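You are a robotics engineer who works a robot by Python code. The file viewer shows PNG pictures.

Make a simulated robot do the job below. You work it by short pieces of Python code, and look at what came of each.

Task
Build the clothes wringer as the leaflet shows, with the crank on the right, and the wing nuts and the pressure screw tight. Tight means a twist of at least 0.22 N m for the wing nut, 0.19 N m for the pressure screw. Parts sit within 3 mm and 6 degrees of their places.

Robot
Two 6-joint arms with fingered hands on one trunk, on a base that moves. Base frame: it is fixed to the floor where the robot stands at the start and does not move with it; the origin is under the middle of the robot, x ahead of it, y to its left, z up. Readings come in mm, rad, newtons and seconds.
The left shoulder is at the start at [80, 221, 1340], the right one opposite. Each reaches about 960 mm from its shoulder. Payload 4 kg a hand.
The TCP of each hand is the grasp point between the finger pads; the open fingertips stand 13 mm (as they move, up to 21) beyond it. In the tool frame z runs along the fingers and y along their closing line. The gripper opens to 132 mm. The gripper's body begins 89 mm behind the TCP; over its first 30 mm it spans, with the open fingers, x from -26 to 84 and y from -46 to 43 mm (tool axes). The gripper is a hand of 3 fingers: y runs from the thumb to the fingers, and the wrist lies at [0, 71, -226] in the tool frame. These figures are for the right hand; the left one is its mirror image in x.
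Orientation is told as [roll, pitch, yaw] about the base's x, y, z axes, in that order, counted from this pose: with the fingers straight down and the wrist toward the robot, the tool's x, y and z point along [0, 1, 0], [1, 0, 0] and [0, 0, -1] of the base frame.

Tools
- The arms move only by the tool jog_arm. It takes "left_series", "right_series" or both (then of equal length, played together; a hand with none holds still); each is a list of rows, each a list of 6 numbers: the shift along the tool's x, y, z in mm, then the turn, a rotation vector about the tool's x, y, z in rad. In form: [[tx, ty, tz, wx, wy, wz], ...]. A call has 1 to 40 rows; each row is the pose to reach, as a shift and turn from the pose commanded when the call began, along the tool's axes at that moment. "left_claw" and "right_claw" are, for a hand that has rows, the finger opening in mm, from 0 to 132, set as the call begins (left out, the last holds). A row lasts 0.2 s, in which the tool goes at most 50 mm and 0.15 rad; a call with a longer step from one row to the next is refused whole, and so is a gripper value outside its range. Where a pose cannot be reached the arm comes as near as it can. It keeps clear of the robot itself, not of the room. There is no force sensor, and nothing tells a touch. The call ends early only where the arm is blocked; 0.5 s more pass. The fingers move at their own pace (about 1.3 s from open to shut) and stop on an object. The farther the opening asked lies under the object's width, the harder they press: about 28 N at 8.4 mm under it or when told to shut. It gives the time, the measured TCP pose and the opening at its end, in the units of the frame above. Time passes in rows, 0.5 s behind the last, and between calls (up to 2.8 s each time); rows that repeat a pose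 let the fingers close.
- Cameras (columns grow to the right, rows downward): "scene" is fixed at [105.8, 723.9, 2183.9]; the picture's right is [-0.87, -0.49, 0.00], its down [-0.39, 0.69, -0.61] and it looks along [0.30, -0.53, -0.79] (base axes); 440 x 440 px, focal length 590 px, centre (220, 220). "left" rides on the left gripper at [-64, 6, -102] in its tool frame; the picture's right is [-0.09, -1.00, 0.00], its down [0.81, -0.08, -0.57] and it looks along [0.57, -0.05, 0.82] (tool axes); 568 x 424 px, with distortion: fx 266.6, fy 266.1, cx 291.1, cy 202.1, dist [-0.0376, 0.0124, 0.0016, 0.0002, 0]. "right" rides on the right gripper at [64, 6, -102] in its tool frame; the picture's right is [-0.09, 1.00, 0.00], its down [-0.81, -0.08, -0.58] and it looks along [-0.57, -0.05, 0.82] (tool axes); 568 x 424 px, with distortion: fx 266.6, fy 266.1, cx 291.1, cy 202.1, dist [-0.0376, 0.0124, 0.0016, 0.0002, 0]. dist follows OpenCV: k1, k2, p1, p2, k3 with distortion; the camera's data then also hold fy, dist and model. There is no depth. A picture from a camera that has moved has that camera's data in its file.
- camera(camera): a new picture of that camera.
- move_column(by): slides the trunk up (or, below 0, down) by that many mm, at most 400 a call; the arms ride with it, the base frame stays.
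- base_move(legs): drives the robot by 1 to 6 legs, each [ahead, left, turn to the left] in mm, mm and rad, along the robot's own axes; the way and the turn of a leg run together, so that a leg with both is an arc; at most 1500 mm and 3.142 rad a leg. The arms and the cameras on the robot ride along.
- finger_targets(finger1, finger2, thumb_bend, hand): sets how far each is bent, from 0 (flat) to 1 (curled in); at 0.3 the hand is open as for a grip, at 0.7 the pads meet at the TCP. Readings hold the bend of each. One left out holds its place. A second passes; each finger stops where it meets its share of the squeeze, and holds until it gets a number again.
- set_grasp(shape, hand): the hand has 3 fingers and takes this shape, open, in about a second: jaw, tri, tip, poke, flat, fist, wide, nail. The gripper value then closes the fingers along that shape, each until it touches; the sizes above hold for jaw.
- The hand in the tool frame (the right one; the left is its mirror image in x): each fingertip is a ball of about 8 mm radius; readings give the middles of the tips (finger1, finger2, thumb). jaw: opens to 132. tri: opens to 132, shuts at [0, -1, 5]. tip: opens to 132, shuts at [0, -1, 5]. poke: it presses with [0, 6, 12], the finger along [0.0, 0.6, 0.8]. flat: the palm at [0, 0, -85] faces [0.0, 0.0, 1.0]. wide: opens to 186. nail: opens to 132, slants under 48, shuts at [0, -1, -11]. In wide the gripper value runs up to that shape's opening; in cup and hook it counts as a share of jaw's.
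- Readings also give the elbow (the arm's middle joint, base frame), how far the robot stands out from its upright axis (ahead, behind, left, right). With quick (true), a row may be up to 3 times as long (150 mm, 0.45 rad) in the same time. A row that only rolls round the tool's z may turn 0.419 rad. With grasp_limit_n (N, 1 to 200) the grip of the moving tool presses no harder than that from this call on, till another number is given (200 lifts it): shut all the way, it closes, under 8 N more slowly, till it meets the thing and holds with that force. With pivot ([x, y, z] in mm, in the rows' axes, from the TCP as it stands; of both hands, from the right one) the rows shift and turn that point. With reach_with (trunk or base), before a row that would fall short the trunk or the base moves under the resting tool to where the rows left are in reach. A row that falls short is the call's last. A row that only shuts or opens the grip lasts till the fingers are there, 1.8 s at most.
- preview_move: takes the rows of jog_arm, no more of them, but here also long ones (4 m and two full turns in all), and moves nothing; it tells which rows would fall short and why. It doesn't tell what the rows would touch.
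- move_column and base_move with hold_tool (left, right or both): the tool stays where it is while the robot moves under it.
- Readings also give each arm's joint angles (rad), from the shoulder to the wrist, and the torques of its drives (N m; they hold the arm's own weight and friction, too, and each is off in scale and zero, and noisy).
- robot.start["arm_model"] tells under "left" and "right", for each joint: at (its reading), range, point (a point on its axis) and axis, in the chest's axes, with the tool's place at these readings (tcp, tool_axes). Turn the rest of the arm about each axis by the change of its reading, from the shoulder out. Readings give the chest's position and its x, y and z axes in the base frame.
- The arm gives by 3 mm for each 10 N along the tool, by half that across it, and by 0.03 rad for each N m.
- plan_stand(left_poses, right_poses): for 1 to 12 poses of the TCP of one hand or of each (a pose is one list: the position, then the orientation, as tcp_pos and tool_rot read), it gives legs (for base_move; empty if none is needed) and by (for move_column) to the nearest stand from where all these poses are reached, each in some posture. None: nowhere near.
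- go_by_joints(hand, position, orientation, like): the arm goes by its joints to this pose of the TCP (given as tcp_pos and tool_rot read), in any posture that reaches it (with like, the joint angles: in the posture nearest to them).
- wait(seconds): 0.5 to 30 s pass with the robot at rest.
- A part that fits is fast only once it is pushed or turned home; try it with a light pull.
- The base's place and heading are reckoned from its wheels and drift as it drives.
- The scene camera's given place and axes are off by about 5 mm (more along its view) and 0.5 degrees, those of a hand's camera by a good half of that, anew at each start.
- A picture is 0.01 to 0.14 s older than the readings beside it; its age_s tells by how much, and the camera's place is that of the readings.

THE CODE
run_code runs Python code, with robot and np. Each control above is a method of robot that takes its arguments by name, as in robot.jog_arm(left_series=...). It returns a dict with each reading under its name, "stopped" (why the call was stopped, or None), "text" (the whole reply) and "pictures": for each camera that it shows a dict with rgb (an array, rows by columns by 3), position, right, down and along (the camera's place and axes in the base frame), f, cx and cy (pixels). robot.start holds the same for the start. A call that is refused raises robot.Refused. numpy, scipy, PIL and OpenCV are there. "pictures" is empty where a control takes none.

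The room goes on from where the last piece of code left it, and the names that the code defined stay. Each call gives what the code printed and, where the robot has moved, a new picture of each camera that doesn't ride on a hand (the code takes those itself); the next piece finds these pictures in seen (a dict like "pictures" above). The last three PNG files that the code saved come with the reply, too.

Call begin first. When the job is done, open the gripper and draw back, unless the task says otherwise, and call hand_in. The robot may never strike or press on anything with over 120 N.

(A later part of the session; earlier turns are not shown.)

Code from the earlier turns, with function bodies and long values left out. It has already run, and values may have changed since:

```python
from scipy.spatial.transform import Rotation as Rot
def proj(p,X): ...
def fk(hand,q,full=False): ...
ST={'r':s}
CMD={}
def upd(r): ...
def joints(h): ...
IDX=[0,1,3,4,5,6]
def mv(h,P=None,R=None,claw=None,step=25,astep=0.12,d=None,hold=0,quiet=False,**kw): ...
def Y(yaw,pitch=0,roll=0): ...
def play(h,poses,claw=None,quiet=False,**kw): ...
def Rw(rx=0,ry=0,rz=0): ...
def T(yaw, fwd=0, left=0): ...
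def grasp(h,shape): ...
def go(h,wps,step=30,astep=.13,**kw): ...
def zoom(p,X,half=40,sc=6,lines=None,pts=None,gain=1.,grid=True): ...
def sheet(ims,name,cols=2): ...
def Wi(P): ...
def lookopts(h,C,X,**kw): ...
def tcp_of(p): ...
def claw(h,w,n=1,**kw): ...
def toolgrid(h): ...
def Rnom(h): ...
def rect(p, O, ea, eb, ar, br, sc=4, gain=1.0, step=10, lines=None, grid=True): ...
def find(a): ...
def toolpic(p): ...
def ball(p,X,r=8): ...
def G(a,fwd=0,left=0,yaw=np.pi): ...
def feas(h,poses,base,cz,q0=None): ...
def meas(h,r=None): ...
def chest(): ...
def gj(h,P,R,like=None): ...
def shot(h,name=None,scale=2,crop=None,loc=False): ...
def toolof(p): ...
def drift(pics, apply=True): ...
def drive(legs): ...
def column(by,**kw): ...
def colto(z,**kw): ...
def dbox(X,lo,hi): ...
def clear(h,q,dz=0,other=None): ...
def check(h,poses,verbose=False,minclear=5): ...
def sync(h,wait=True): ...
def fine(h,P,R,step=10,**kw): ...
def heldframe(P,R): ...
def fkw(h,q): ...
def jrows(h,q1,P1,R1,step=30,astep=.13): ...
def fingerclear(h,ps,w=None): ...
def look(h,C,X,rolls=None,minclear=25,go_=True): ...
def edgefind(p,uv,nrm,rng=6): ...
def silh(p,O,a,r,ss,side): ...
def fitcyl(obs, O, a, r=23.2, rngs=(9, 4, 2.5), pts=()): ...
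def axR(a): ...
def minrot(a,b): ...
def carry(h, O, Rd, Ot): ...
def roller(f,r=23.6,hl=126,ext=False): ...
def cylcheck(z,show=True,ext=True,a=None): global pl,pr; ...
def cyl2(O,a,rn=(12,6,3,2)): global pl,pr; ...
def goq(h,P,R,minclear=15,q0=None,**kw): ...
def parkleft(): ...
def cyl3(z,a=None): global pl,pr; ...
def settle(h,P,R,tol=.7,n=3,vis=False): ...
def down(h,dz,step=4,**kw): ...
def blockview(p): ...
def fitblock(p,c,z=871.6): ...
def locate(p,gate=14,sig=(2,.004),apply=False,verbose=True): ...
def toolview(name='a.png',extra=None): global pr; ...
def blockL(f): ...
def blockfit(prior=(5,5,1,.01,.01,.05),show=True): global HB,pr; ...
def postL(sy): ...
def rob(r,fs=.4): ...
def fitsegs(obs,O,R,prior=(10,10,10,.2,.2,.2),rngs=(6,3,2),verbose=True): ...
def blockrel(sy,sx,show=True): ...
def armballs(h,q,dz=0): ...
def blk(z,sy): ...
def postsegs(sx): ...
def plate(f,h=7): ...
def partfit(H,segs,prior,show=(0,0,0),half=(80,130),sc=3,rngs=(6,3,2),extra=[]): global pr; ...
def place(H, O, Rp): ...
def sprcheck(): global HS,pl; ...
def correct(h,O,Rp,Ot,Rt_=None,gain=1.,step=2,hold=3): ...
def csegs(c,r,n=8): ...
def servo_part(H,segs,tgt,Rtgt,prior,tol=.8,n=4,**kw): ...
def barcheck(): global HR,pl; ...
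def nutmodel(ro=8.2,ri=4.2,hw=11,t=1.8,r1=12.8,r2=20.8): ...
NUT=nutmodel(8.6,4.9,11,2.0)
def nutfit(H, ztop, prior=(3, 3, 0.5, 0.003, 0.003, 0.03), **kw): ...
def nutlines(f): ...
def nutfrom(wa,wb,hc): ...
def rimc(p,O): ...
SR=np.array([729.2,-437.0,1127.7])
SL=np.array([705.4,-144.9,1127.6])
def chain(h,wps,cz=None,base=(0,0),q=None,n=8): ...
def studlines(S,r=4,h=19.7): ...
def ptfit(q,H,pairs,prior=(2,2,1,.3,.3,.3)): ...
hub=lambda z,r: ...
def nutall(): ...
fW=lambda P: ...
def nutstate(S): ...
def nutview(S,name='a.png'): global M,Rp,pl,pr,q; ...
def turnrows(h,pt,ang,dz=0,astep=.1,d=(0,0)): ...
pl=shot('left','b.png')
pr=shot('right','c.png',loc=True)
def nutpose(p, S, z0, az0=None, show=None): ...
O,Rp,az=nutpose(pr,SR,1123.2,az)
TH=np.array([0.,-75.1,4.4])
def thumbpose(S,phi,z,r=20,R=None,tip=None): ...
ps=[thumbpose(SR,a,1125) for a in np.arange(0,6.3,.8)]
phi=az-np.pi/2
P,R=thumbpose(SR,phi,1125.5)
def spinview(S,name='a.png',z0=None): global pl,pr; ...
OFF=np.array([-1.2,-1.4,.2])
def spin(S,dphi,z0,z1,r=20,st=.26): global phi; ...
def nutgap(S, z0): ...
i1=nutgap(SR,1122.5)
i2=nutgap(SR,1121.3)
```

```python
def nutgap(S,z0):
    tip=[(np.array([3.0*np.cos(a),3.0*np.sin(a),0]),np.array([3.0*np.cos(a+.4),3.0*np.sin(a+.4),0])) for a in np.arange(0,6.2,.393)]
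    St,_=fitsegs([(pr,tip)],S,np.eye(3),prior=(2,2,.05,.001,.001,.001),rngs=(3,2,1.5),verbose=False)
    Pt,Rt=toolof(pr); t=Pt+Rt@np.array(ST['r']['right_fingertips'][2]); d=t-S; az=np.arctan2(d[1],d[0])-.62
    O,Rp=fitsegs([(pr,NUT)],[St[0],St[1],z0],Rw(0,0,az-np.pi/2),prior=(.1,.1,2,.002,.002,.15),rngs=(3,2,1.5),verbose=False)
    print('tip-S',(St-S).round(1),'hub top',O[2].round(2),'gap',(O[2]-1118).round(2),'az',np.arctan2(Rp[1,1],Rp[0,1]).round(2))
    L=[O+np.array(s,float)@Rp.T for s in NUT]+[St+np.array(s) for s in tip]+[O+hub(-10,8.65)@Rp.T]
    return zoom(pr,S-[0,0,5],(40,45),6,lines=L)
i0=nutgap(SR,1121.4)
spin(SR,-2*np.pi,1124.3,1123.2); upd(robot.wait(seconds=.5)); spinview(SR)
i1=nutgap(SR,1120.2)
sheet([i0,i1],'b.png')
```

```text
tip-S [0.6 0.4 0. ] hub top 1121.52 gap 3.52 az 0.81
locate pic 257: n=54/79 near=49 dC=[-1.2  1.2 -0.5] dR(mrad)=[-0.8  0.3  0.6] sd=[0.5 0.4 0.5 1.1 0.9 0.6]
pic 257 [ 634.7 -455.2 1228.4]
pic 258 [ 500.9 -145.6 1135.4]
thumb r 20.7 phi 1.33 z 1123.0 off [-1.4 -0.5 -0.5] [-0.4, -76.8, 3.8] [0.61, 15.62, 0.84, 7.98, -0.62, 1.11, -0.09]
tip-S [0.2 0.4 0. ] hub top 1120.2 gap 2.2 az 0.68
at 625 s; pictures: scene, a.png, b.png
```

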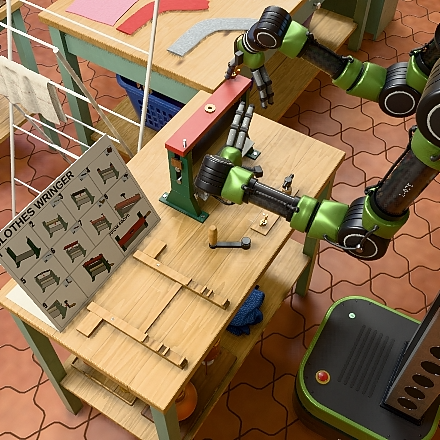

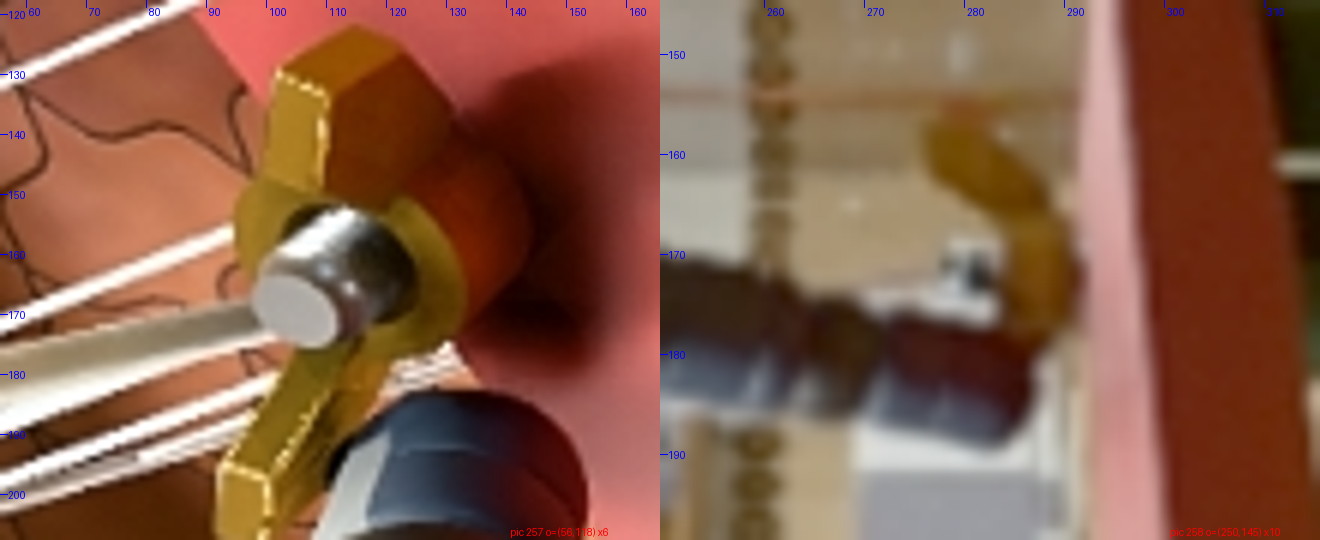

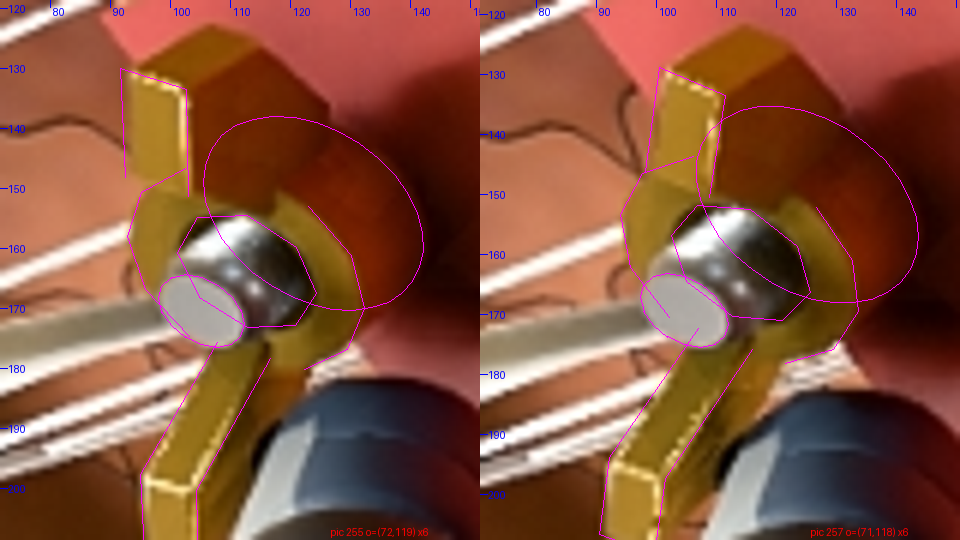

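```python
def jac(h,tip):
    q=joints(h); c,C=chest(); p0,T0=fk(h,q); J=np.zeros((6,7))
    for i in IDX:
        qq=q.copy(); qq[i]+=1e-4; p,T_=fk(h,qq)
        J[:3,i]=C@((p+T_@tip)-(p0+T0@tip))/1e-4/1000; J[3:,i]=C@Rot.from_matrix(T_@T0.T).as_rotvec()/1e-4
    return J
SIG=np.array([.7,1.2,9,.6,.25,.25,.1])
def tq(h='right'): return np.array(ST['r'][h+'_joint torques'])
def force(tb,tip,h='right',t=None):   # force the hand puts on the world
    J=jac(h,tip)[:3]; d=(tq(h) if t is None else t)-tb
    return np.linalg.lstsq(J.T/SIG[:,None],d/SIG,rcond=None)[0]
TB=np.array([0,14.8,.8,7.5,-.25,.75,-.04])
LOG=[]
def spinstep(S,n,z,dphi=-np.pi/6,lim=7.):
    for i in range(n):
        if not spin(S,dphi,z,z,st=.18): return True
        F=force(TB,TH); t=np.array([np.sin(phi),-np.cos(phi),0]); rr=np.array([np.cos(phi),np.sin(phi),0])
        P,R=meas('right'); d=P+R@np.array(ST['r']['right_fingertips'][2])-S
        print(f"phi {phi%(2*np.pi):.2f} Ft {F@t:.1f} Fr {F@rr:.1f} Fz {F[2]:.1f} lag {(np.arctan2(d[1],d[0])-phi+np.pi)%(2*np.pi)-np.pi:.2f} r {np.hypot(*d[:2]):.1f}",tq(),ST['r']['right_fingertips'][2])
        LOG.append((phi,tq()))
        if np.hypot(*F[:2])>lim: return True
    return False
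print(spinstep(SR,12,1122.7)); spinview(SR); sheet([nutgap(SR,1119)],'b.png')
```

```text
phi 0.87 Ft 2.0 Fr 0.3 Fz -1.5 lag -0.06 r 18.9 [ 0.76 15.29  0.87  6.84 -0.48  0.86 -0.08] [0.5, -75.9, 4.0]
phi 0.35 Ft 2.3 Fr 0.0 Fz -0.5 lag 0.01 r 19.4 [ 1.36 15.65  0.95  7.07 -0.76  0.71 -0.16] [-0.3, -74.5, 4.4]
phi 6.11 Ft 2.3 Fr -0.5 Fz -1.0 lag -0.04 r 22.0 [ 1.07 13.84  0.78  6.75 -0.84  0.28 -0.09] [0.3, -76.8, 3.0]
phi 5.59 Ft 3.1 Fr -1.8 Fz 0.3 lag 0.12 r 21.3 [ 0.72 13.81  0.74  7.16 -0.51 -0.08 -0.11] [0.0, -75.7, 4.6]
phi 5.06 Ft 3.6 Fr -1.2 Fz -0.9 lag 0.17 r 21.5 [-0.27 12.25  0.87  6.65 -0.27 -0.27 -0.02] [0.0, -75.9, 4.6]
phi 4.54 Ft 3.2 Fr -0.7 Fz -1.2 lag 0.06 r 21.8 [-0.84 12.35  0.87  6.71  0.13 -0.06  0.03] [0.4, -75.8, 3.8]
phi 4.02 Ft 2.5 Fr -0.4 Fz -1.5 lag 0.17 r 22.0 [-1.21 12.37  0.75  6.9   0.32  0.31  0.07] [0.4, -75.8, 3.8]
phi 3.49 Ft 2.7 Fr 0.2 Fz -0.9 lag 0.04 r 21.4 [-1.87 12.62  0.85  7.21  0.33  0.59  0.07] [0.0, -73.7, 3.9]
phi 2.97 Ft 2.7 Fr 0.6 Fz -1.2 lag 0.16 r 19.3 [-2.06 14.26  0.77  6.88  0.41  0.7   0.09] [0.4, -75.4, 4.3]
phi 2.45 Ft 3.3 Fr 0.2 Fz -1.4 lag 0.09 r 17.3 [-1.63 15.13  0.81  7.12  0.42  1.19  0.08] [0.4, -75.4, 4.3]
phi 1.92 Ft 2.8 Fr 0.2 Fz -1.6 lag -0.00 r 18.0 [-0.9  15.5   0.84  6.9  -0.05  1.19  0.04] [0.4, -75.4, 4.3]
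phi 1.40 Ft 2.3 Fr 0.1 Fz -0.3 lag 0.06 r 18.3 [ 0.36 15.31  0.81  7.67 -0.36  1.26 -0.08] [0.2, -74.1, 5.4]
False
locate pic 259: n=48/82 near=45 dC=[-0.   1.1  0.4] dR(mrad)=[-1.1  2.8  0.6] sd=[0.6 0.4 0.5 1.3 1.1 0.7]
pic 259 [ 633.5 -455.7 1228. ]
pic 260 [ 500.9 -145.6 1135.5]
thumb r 19.5 phi 1.51 z 1121.2 off [-2.3 -1.2 -0.3] [0.2, -74.1, 5.4] [0.36, 15.31, 0.81, 7.67, -0.36, 1.26, -0.08]
tip-S [0.5 0.3 0. ] hub top 1119.04 gap 1.04 az 0.85
at 638 s; pictures: scene, a.png, b.png
```

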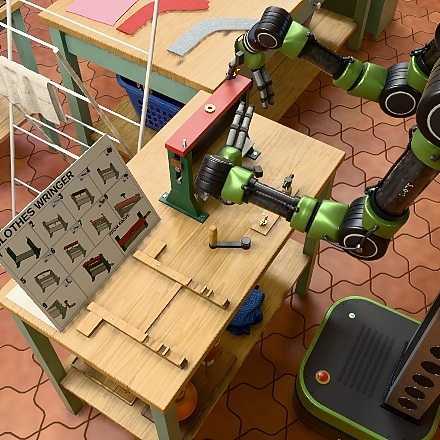

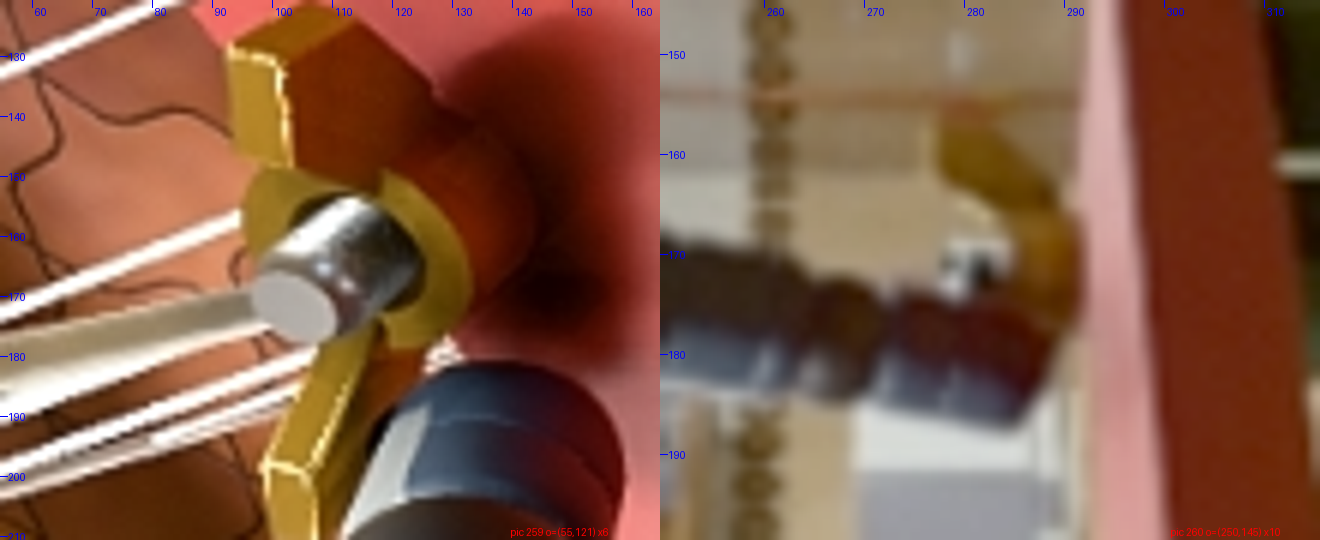

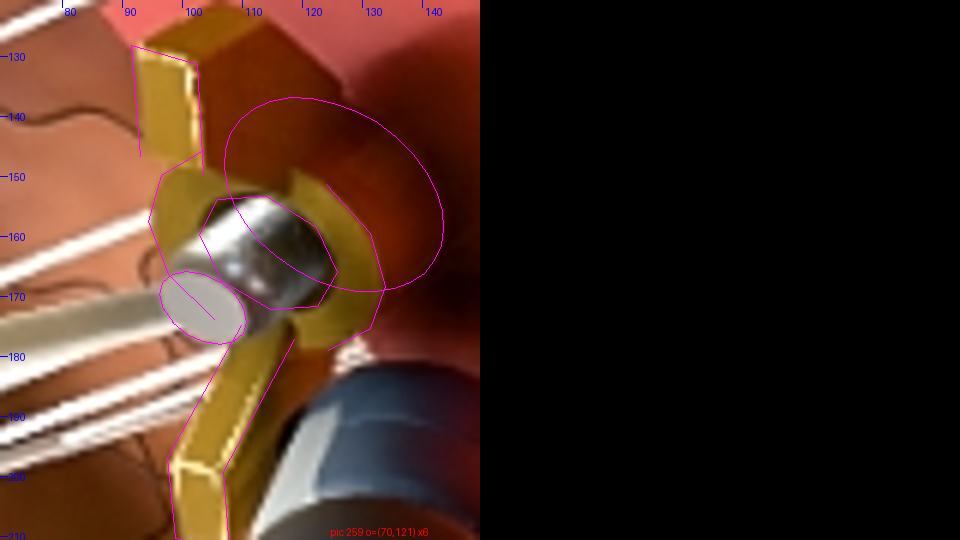

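```python
print(spinstep(SR,20,1122.7,dphi=-np.pi/9,lim=6.5)); spinview(SR); sheet([nutgap(SR,1118.2)],'b.png')
```

```text
phi 1.05 Ft 2.0 Fr -0.1 Fz -0.4 lag -0.13 r 20.5 [ 0.59 16.03  0.8   7.2  -0.59  0.98 -0.11] [-0.1, -76.8, 3.1]
phi 0.70 Ft 2.6 Fr 0.2 Fz -1.5 lag 0.02 r 18.7 [ 1.4  15.26  0.8   6.87 -0.62  0.85 -0.15] [-0.1, -75.1, 4.2]
phi 0.35 Ft 2.1 Fr 0.1 Fz -0.4 lag -0.07 r 20.0 [ 1.26 15.6   0.87  7.18 -0.73  0.73 -0.13] [-0.1, -75.1, 4.2]
phi 0.00 Ft 2.4 Fr -0.1 Fz -0.3 lag -0.02 r 22.0 [ 1.62 14.71  0.8   7.24 -0.78  0.55 -0.16] [0.0, -76.6, 3.6]
phi 5.94 Ft 2.8 Fr -0.7 Fz -0.6 lag -0.00 r 21.3 [ 1.46 13.7   0.55  6.94 -0.76  0.16 -0.16] [0.0, -76.6, 3.6]
phi 5.59 Ft 3.1 Fr -1.1 Fz -0.7 lag 0.02 r 21.3 [ 0.94 13.3   0.84  6.76 -0.61 -0.1  -0.11] [0.0, -76.6, 3.6]
phi 5.24 Ft 3.9 Fr -1.1 Fz -1.1 lag 0.07 r 21.0 [ 0.66 12.4   0.78  6.58 -0.35 -0.36 -0.09] [0.0, -76.6, 3.6]
phi 4.89 Ft 4.1 Fr -0.8 Fz -1.4 lag 0.06 r 21.7 [-0.22 11.95  0.87  6.41 -0.12 -0.42 -0.04] [-0.5, -74.0, 3.8]
phi 4.54 Ft 5.6 Fr -0.2 Fz -1.8 lag 0.12 r 22.2 [-0.84 10.94  0.78  6.22  0.3  -0.66 -0.11] [-0.1, -75.7, 4.2]
phi 4.19 Ft 6.5 Fr 0.3 Fz -1.6 lag 0.18 r 23.2 [-2.13 10.64  0.82  6.33  0.65 -0.63  0.04] [-0.1, -75.7, 4.2]
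phi 3.84 Ft 5.1 Fr -2.9 Fz -2.4 lag 0.12 r 27.2 [-3.6  13.26  0.89  6.4   1.37  0.45  0.19] [0.2, -72.4, 4.8]
phi 3.49 Ft 9.1 Fr -3.8 Fz -1.8 lag 0.33 r 25.8 [-5.8  14.75  0.79  6.94  2.4   1.09  0.35] [-0.4, -75.0, 3.7]
True
locate pic 261: n=43/67 near=43 dC=[-0.9  0.7  0.2] dR(mrad)=[0.9 1.7 1.1] sd=[0.7 0.6 0.7 1.7 1.6 0.9]
pic 261 [ 609.8 -488.  1227.2]
pic 262 [ 500.1 -146.2 1135.4]
thumb r 25.5 phi -2.52 z 1121.8 off [-2.6 -7.6 -1.3] [-0.4, -75.0, 3.7] [-5.8, 14.75, 0.79, 6.94, 2.4, 1.09, 0.35]
tip-S [ 0.7 -0.8  0. ] hub top 1117.11 gap -0.89 az -3.13
at 650 s; pictures: scene, a.png, b.png
```

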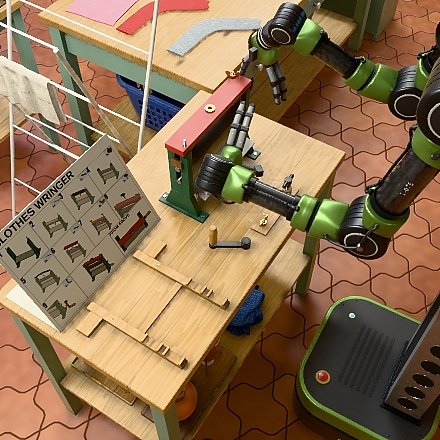

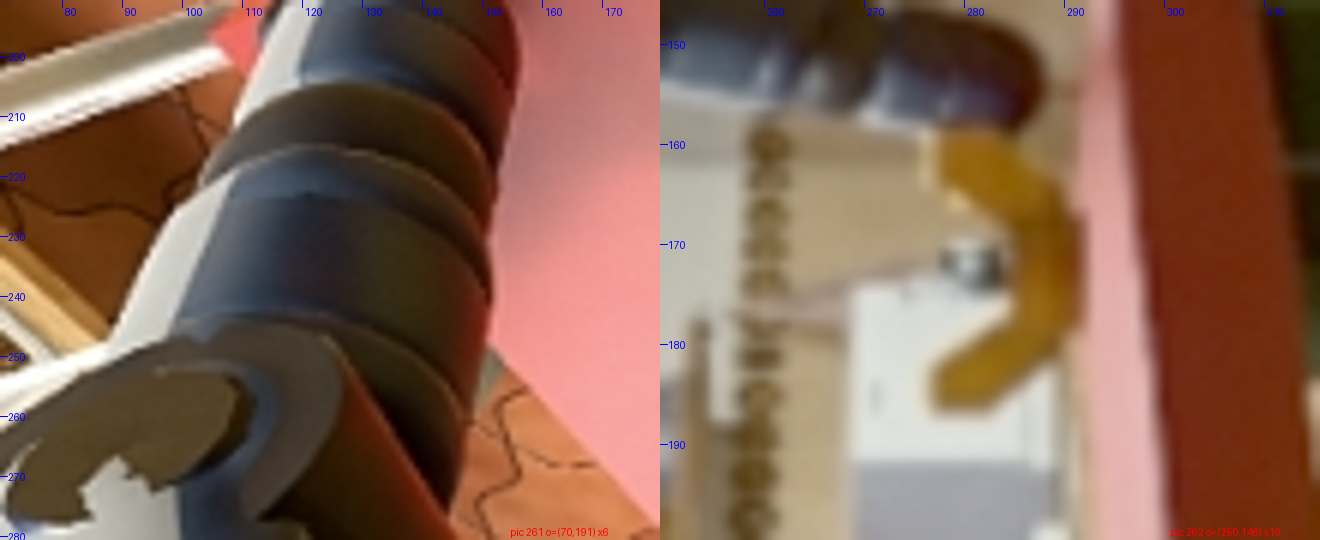

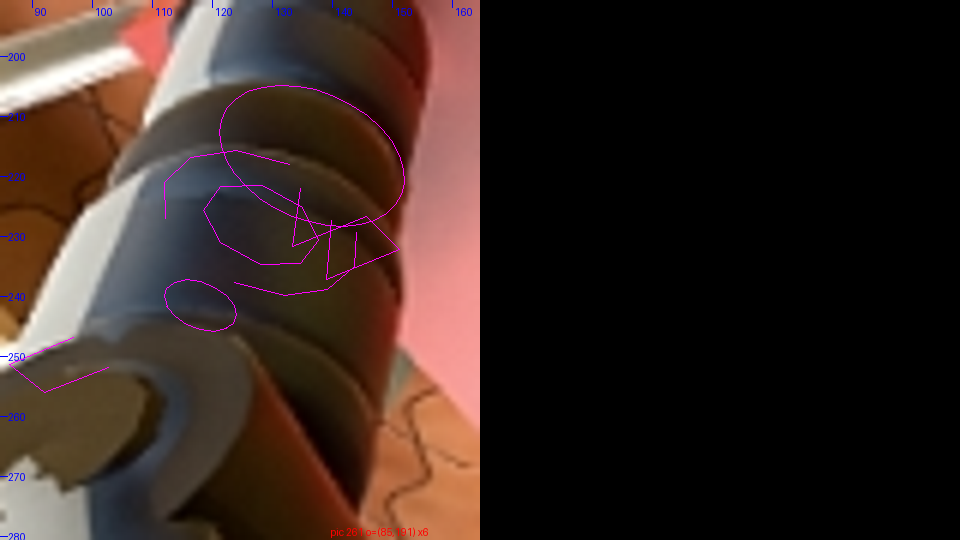

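```python
P,R=CMD['right']
mv('right',d=[2,-12,0],step=4,hold=1,quiet=True)
print(tq(),force(TB,TH))
mv('right',d=[0,0,26],step=9,quiet=True)
phi=1.25
P,R=thumbpose(SR,phi,1122.7,21)
go('right',[(P+[0,0,26],R),(P,R)],step=9)
upd(robot.wait(seconds=.5)); spinview(SR)
def nutfit2(S,z0,az):
    tip=[(np.array([3.0*np.cos(a),3.0*np.sin(a),0]),np.array([3.0*np.cos(a+.4),3.0*np.sin(a+.4),0])) for a in np.arange(0,6.2,.393)]
    St,_=fitsegs([(pr,tip)],S,np.eye(3),prior=(2,2,.05,.001,.001,.001),rngs=(3,2,1.5),verbose=False)
    O,Rp=fitsegs([(pr,NUT)],[St[0],St[1],z0],Rw(0,0,az-np.pi/2),prior=(.1,.1,.5,.002,.002,.15),rngs=(3,2,1.5),verbose=False)
    az=np.arctan2(Rp[1,1],Rp[0,1])
    L=[O+np.array(s,float)@Rp.T for s in NUT]+[St+np.array(s) for s in tip]
    return St,O[2],az,zoom(pr,S-[0,0,5],(55,45),6,lines=L)
St,z,az,im=nutfit2(SR,1118,0.19); print(St-SR,z,az); sheet([im],'b.png')
```

```text
[-0.22 13.24  0.77  7.05  0.01  0.63 -0.07] [-0.106  0.48  -1.363]
[655s] right P=[ 663.7 -397.6 1125.8] rpy=[-0.001  0.     2.839] w=131.5 dP=[-1.4 -3.6 -1.1] dR=[ 0.001 -0.    -0.008] q=[-0.24  0.32  0.    1.69 -0.34 -1.4  -2.65] stop=None
locate pic 263: n=40/61 near=39 dC=[-1.3  0.8 -0.1] dR(mrad)=[0.3 1.3 1.3] sd=[0.6 0.5 0.6 1.5 1.3 0.8]
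pic 263 [ 637.2 -457.3 1227.1]
pic 264 [ 501.9 -145.8 1135.1]
thumb r 19.3 phi 1.24 z 1121.8 off [-1.9 -2.8 -1.2] [-0.3, -75.4, 3.9] [-0.33, 14.65, 0.71, 7.04, -0.11, 0.58, -0.01]
[0.368 0.004 0.   ] 1118.325077510259 0.14269725458601254
at 655 s; pictures: scene, a.png, b.png
```

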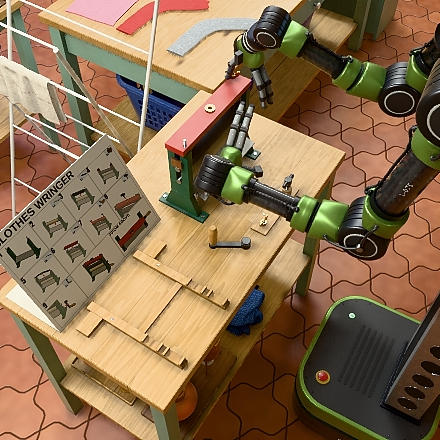

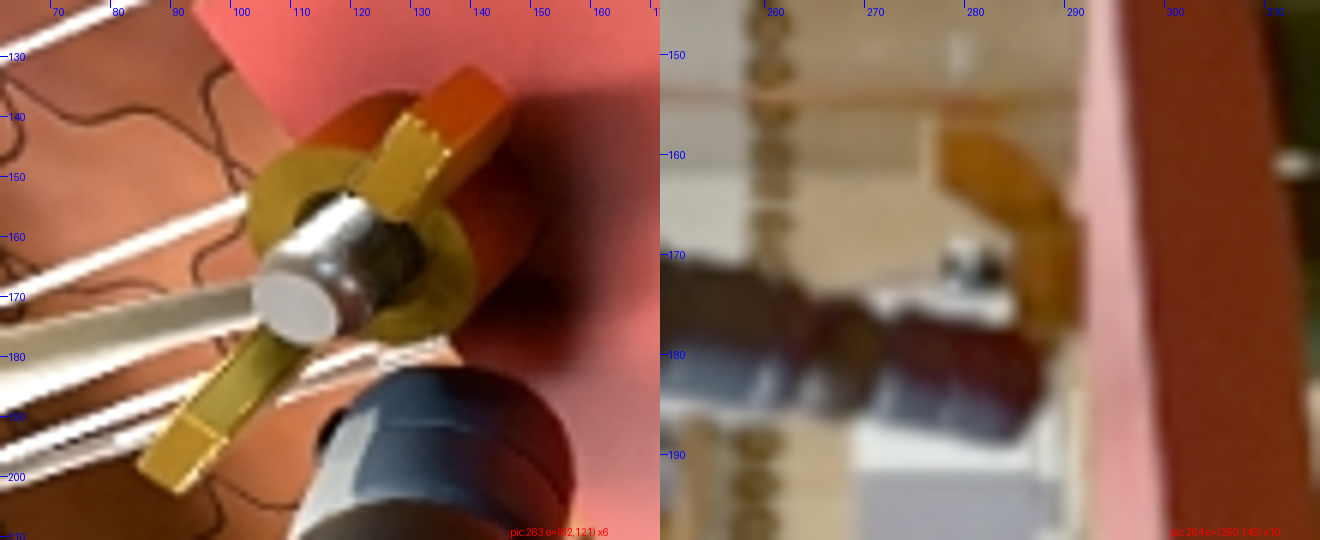

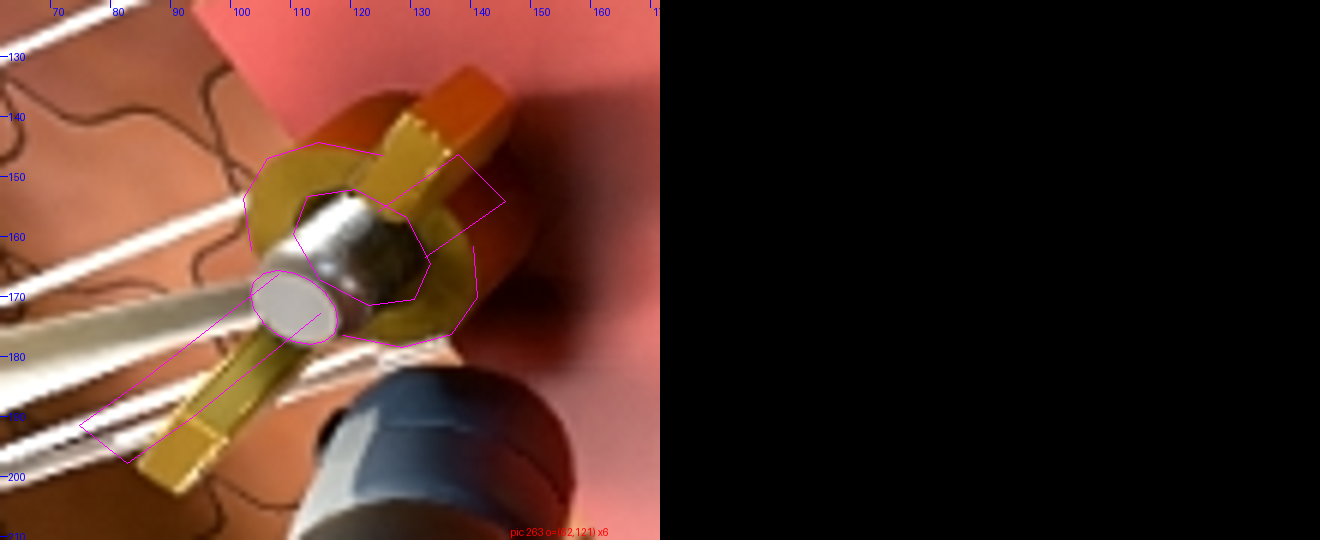

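```python
from scipy.ndimage import gaussian_filter, map_coordinates
def azscan(p,St,z0,az0,span=.6,segs=None):
    segs=NUT[16:] if segs is None else segs
    g=gaussian_filter(p['rgb'].astype(float),(.7,.7,0)); best=[]
    X=np.concatenate([np.array(a,float)+(np.array(b,float)-np.array(a,float))*np.linspace(.1,.9,7)[:,None] for a,b in segs])
    Tg=np.concatenate([np.tile((np.array(b,float)-np.array(a,float))/np.linalg.norm(np.array(b,float)-np.array(a,float)),(7,1)) for a,b in segs])
    for az in az0+np.arange(-span,span,.01):
        R=Rw(0,0,az-np.pi/2); O=np.array([St[0],St[1],z0]); uv=proj(p,O+X@R.T); tg=proj(p,O+(X+.3*Tg)@R.T)-uv; n=np.c_[-tg[:,1],tg[:,0]]; n/=np.linalg.norm(n,axis=1)[:,None]
        smp=lambda U:np.stack([map_coordinates(g[...,k],[U[:,1],U[:,0]],order=1) for k in range(3)],1)
        best.append((np.minimum(np.linalg.norm(smp(uv+1.2*n)-smp(uv-1.2*n),axis=1),60).mean(),az))
    return max(best)[1]
def tipfit(S):
    tip=[(np.array([3.0*np.cos(a),3.0*np.sin(a),0]),np.array([3.0*np.cos(a+.4),3.0*np.sin(a+.4),0])) for a in np.arange(0,6.2,.393)]
    return fitsegs([(pr,tip)],S,np.eye(3),prior=(1,1,.05,.001,.001,.001),rngs=(3,2,1.5),verbose=False)[0]
def wingstate(S,az0,span=.35):
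    global pr
    pr=cam_quiet('right'); St=tipfit(S); az=azscan(pr,St,1118.2,az0,span)
    Pt,Rt=toolof(pr); t=Pt+Rt@np.array(ST['r']['right_fingertips'][2])-St
    er=np.array([np.cos(az),np.sin(az),0]); et=np.array([np.sin(az),-np.cos(az),0])
    F=force(TB,TH); c=t+et*8; Mz=-(c[0]*F[1]-c[1]*F[0])/1000
    print(f"az {az:.2f} along {t@er:.1f} off {-t@et:.1f} z {t[2]+St[2]:.1f} Ft {F@et:.1f} Fr {F@er:.1f} Fz {F[2]:.1f} M {Mz:.3f}",tq(),ST['r']['right_fingertips'][2])
    L=[np.array([St[0],St[1],1118.2])+np.array(s,float)@Rw(0,0,az-np.pi/2).T for s in NUT[16:]]
    return az,t,er,et,Mz,zoom(pr,S-[0,0,5],(50,45),4,lines=L)
import io,contextlib
def cam_quiet(h,loc=True):
    with contextlib.redirect_stdout(io.StringIO()): return shot(h,loc=loc)
def pushwing(S,az,n,goal,step=3.,al=17.,z=1122.5):
    ims=[]
    for i in range(n+1):
        az,t,er,et,Mz,im=wingstate(S,az-.05); ims.append(im)
        if Mz>goal or i==n or t@er>21.5: break
        P,R=CMD['right']; c=P+R@TH+OFF-S
        D=c@et+step; cn=er*(al+np.clip(.7*(al-t@er),-2,2))+et*D; d=cn-c; d[2]=np.clip(.6*(z-t[2]-S[2]),-1,1)
        mv('right',d=d,step=2,hold=1,quiet=True)
    sheet(ims[-8:],'a.png',4); return az
TB=np.array([-.25,14.8,.8,7.1,-.2,.55,-.03])
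az=pushwing(SR,.43,7,.34)
```

```text
az 0.36 along 11.8 off 15.0 z 1121.9 Ft -0.2 Fr 0.3 Fz -0.3 M 0.000 [-0.33 14.65  0.71  7.04 -0.11  0.58 -0.01] [-0.3, -75.4, 3.9]
az 0.34 along 18.3 off 13.1 z 1123.3 Ft -0.2 Fr 0.1 Fz 0.0 M -0.003 [-0.23 15.56  0.62  7.   -0.09  0.53 -0.05] [-0.3, -75.4, 3.9]
az 0.34 along 16.0 off 11.2 z 1122.9 Ft 2.5 Fr -0.0 Fz -0.8 M 0.040 [ 1.58 13.96  0.79  7.   -0.67  0.53 -0.13] [-0.3, -75.4, 3.9]
az 0.34 along 14.9 off 10.9 z 1122.0 Ft 5.9 Fr 0.5 Fz -0.6 M 0.089 [ 2.88 14.73  0.82  6.93 -1.76  0.73 -0.18] [0.2, -73.3, 5.8]
az 0.28 along 14.9 off 10.4 z 1122.0 Ft 9.5 Fr 3.7 Fz -1.4 M 0.150 [ 4.87 16.17  0.69  6.83 -2.48  1.33 -0.28] [0.2, -73.3, 5.8]
az 0.18 along 17.2 off 9.7 z 1122.2 Ft 11.5 Fr 4.3 Fz 0.4 M 0.205 [ 6.45 16.36  0.83  7.76 -3.21  1.49 -0.37] [0.1, -75.5, 4.2]
az 0.12 along 16.3 off 9.6 z 1122.9 Ft 13.6 Fr 2.3 Fz 1.7 M 0.226 [ 7.91 16.34  0.8   7.95 -3.96  0.98 -0.47] [-0.1, -76.2, 3.0]
az 0.02 along 14.6 off 10.5 z 1123.3 Ft 15.4 Fr 3.4 Fz 0.8 M 0.232 [ 9.1  15.75  0.92  7.37 -4.44  0.68 -0.56] [0.3, -74.0, 3.7]
at 663 s; pictures: scene, a.png
```

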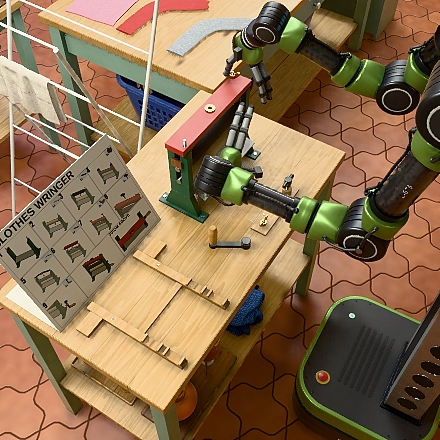

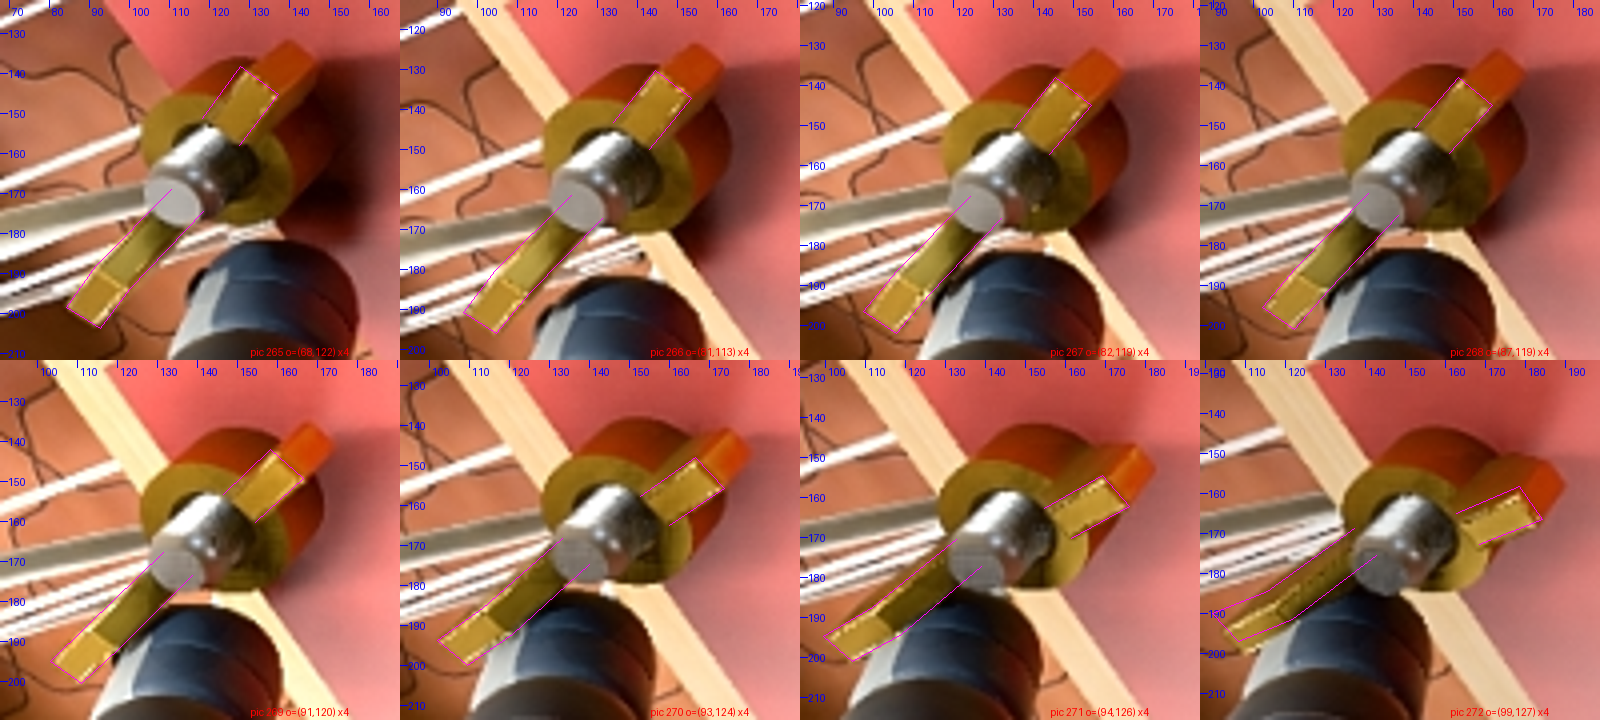

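```python
az=pushwing(SR,az+.05,7,.36,al=17.5)
```

```text
az 0.06 along 14.5 off 8.9 z 1123.0 Ft 15.5 Fr 2.7 Fz 0.8 M 0.227 [ 9.1  15.75  0.92  7.37 -4.44  0.68 -0.56] [0.3, -74.0, 3.7]
az -0.01 along 16.0 off 9.2 z 1122.7 Ft 16.9 Fr 6.6 Fz 0.1 M 0.278 [10.18 16.63  0.75  7.32 -4.91  1.18 -0.64] [-0.7, -74.0, 3.8]
az -0.06 along 16.1 off 7.3 z 1122.2 Ft 19.6 Fr 5.5 Fz 0.9 M 0.313 [11.73 15.46  0.83  7.45 -5.71  0.72 -0.78] [0.0, -75.0, 4.7]
az -0.12 along 16.3 off 7.0 z 1122.4 Ft 20.7 Fr 6.9 Fz 1.5 M 0.332 [12.68 15.31  0.74  7.78 -6.15  0.77 -0.83] [0.3, -75.3, 3.7]
az -0.18 along 15.8 off 7.0 z 1122.2 Ft 22.9 Fr 8.3 Fz 1.1 M 0.353 [14.12 15.91  0.8   7.25 -6.86  0.48 -0.9 ] [0.3, -75.3, 3.7]
az -0.31 along 14.9 off 7.6 z 1122.5 Ft 25.2 Fr 11.3 Fz 0.8 M 0.371 [16.24 13.94  0.88  7.2  -7.74  0.14 -1.  ] [0.3, -75.6, 3.6]
at 667 s; pictures: scene, a.png
```

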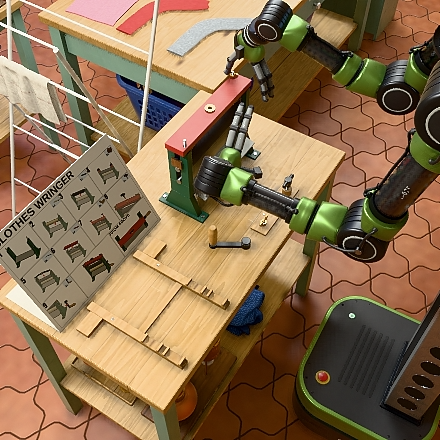

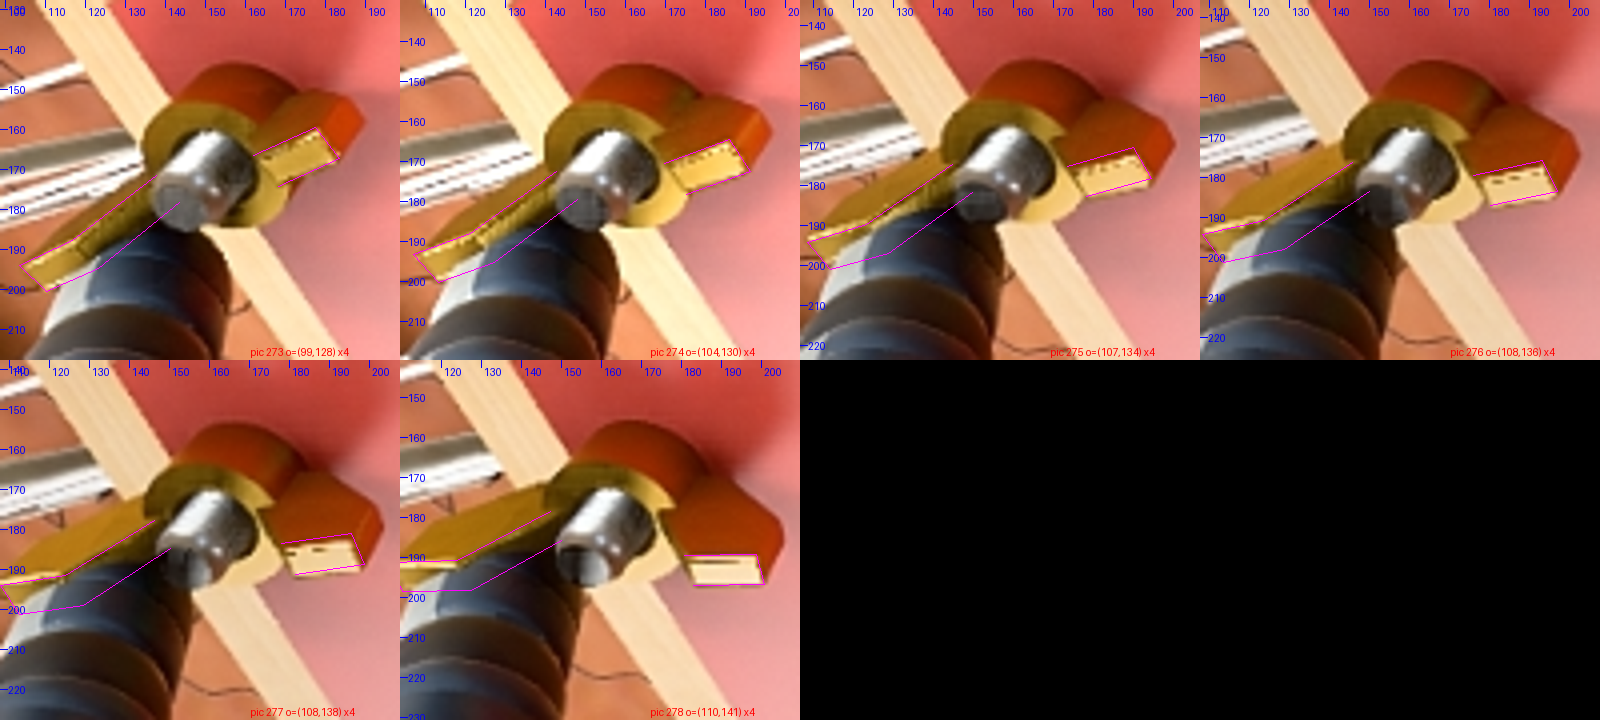

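```python
def unload(S,az,al=16.5,off=15,z=1123):
    er=np.array([np.cos(az),np.sin(az),0]); et=np.array([np.sin(az),-np.cos(az),0])
    c=np.array([S[0],S[1],z])+er*al-et*off; R=CMD['right'][1]
    P=c-R@TH-OFF; print('unload by',(P-CMD['right'][0]).round(1))
    mv('right',P=P,step=4,hold=1)
unload(SR,az)
az,t,er,et,Mz,im=wingstate(SR,az); sheet([im],'a.png')
mv('right',d=[0,0,45],step=12)
pr=shot('right','b.png',loc=True)
```

```text
unload by [ 3.7 22.2  0. ]
[669s] right P=[ 678.9 -408.4 1127.3] rpy=[0.    0.001 2.839] w=131.1 dP=[ 0.1 -3.6  0.1] dR=[-0.    -0.001 -0.008] q=[-0.21  0.35  0.    1.65 -0.32 -1.38 -2.67] stop=None
az -0.31 along 17.1 off 12.7 z 1122.4 Ft -0.3 Fr -1.2 Fz 1.2 M -0.011 [-0.98 15.67  0.78  7.36 -0.2   0.47  0.04] [0.1, -75.1, 3.9]
[670s] right P=[ 678.9 -408.8 1170.5] rpy=[0.001 0.    2.841] w=131.1 dP=[ 0.1 -4.  -1.7] dR=[-0.001  0.    -0.006] q=[-0.21  0.39  0.    1.72 -0.32 -1.49 -2.71] stop=None
locate pic 280: n=63/96 near=48 dC=[-1.1  0.3  0.2] dR(mrad)=[-0.3 -0.2  1.1] sd=[0.6 0.4 0.5 1.  1.  0.6]
pic 280 [ 650.8 -467.8 1272.8]
at 670 s; pictures: scene, a.png, b.png
```

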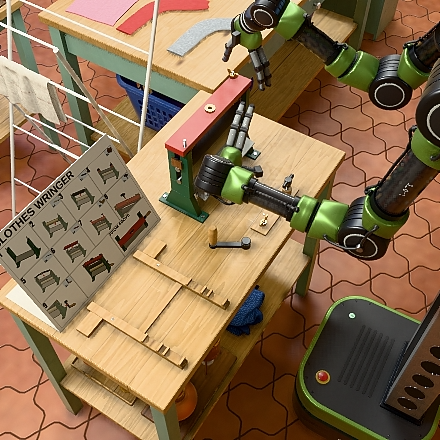

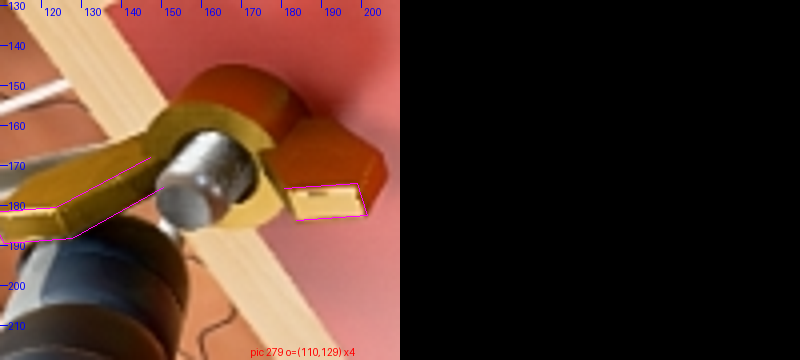

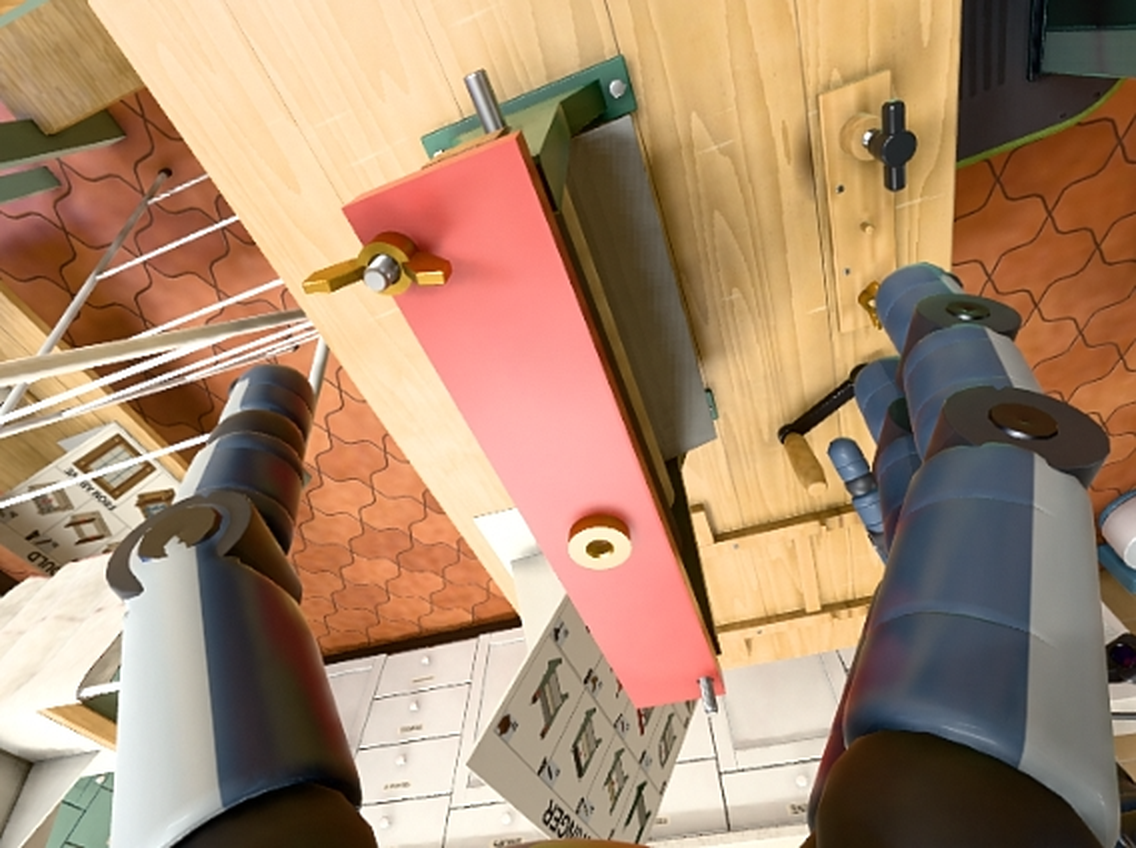

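```python
wps=[(SL+[0,0,35],Y(2.7))]+[(SL+[0,0,-17],Y(a)) for a in (2.9,3.2,3.4,3.5,3.6,3.2,2.8,2.4,2.1,1.9,1.7)]
for w,o in zip(wps,chain('right',wps)): print(w[0].round(),round(np.arctan2(w[1][1,1],w[1][0,1])%(2*np.pi),2),o)
go('left',[(CMD['left'][0]+[-30,120,40],None)])
goq('left',[500,200,1200],T(-2.0,0.3,0))
grasp('right','nail'); claw('right',30,1)
go('right',[(np.array([560,-320,1165.]),Y(2.7)),(np.array([540,-240,935.]),Y(2.5)),(np.array([540,-240,925.]),Y(1.3)),(np.array([530,-230,925.]),Y(0.0))],step=35,astep=.14)
Rn=Rw(0,-0.03,0)@Y(-0.047)
go('right',[(np.array([496.0,-202.0,895.0]),Rn),(np.array([496.0,-202.0,872.0]),Rn)],step=12)
upd(robot.wait(seconds=.5))
p=shot('right','b.png',loc=True)
```

```text
[ 705. -145. 1163.] 2.7 (np.True_, np.float64(0.57), array([-0.63,  0.8 ,  0.  ,  0.99, -0.61, -1.44, -2.1 ]))
[ 705. -145. 1111.] 2.9 (np.True_, np.float64(0.77), array([-0.62,  0.74,  0.  ,  0.94, -0.54, -1.24, -2.22]))
[ 705. -145. 1111.] 3.2 (np.True_, np.float64(0.45), array([-0.59,  0.69,  0.  ,  1.04, -0.37, -1.13, -2.55]))
[ 705. -145. 1111.] 3.4 (np.True_, np.float64(0.21), array([-0.57,  0.67,  0.  ,  1.07, -0.23, -1.08, -2.79]))
[ 705. -145. 1111.] 3.5 (np.True_, np.float64(0.09), array([-0.56,  0.66,  0.  ,  1.08, -0.15, -1.06, -2.92]))
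[ 705. -145. 1111.] 3.6 (np.False_, np.float64(0.0), array([-0.55,  0.66,  0.  ,  1.09, -0.1 , -1.06, -3.  ]))
[ 705. -145. 1111.] 3.2 (np.True_, np.float64(0.45), array([-0.59,  0.69,  0.  ,  1.04, -0.37, -1.13, -2.55]))
[ 705. -145. 1111.] 2.8 (np.True_, np.float64(0.73), array([-0.62,  0.77,  0.  ,  0.9 , -0.59, -1.28, -2.12]))
[ 705. -145. 1111.] 2.4 (np.True_, np.float64(0.57), array([-0.64,  0.89,  0.  ,  0.66, -0.69, -1.44, -1.71]))
[ 705. -145. 1111.] 2.1 (np.False_, np.float64(0.18), array([-0.64,  1.12,  0.  ,  0.21, -0.7 , -1.45, -1.33]))
[ 705. -145. 1111.] 1.9 (np.False_, np.float64(0.18), array([-0.63,  1.12,  0.  ,  0.21, -0.66, -1.55, -1.17]))
[ 705. -145. 1111.] 1.7 (np.False_, np.float64(0.18), array([-0.63,  1.13,  0.  ,  0.21, -0.6 , -1.63, -1.01]))
[673s] left P=[ 555.9 -119.  1168. ] rpy=[ 0.692 -1.498 -2.104] w=183.4 dP=[ 0.5 -1.2  0.7] dR=[ 0.002  0.002 -0.001] q=[ 0.36  0.1   0.    1.69  0.84 -1.83 -1.58] stop=None
margin 0.03 clear (200, 'bar') end q [ 0.58  0.04  0.    2.25 -0.23 -1.45 -2.55]
[676s] left P=[ 500.4  198.3 1202.4] rpy=[ 0.27   0.124 -1.986] w=183.4 dP=[ 0.4 -1.7  2.4] dR=[0.002 0.004 0.001] q=[ 0.58  0.04  0.    2.26 -0.23 -1.46 -2.56] stop=None
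nail 131.1 [[12.4, 73.8, 4.7], [-12.3, 73.5, 5.2], [0.1, -75.1, 3.9]]
claw 30 -> 29.6 [[12.3, 23.5, -10.7], [-12.0, 22.9, -11.5], [0.3, -22.9, -12.1]] [0.66, 0.66, 0.48]
[686s] right P=[ 528.6 -230.9  926.2] rpy=[ 0.004  0.002 -0.012] w=29.6 dP=[-1.4 -0.9  1.2] dR=[ 0.004  0.002 -0.009] q=[-0.5   0.51  0.    0.81  0.34 -1.93  0.52] stop=None
[688s] right P=[ 495.3 -201.9  871. ] rpy=[ 0.002 -0.032 -0.054] w=29.6 dP=[-0.7  0.1 -1. ] dR=[ 0.    -0.002 -0.004] q=[-0.58  0.52  0.    0.61  0.38 -1.69  0.57] stop=None
locate pic 281: n=16/32 near=3 dC=[-3.1 -0.6 -1.5] dR(mrad)=[1.  4.  4.6] sd=[0.2 0.3 0.5 1.9 1.1 1.5]
pic 281 [ 500.9 -137.9  972.9]
at 689 s; pictures: scene, b.png
```

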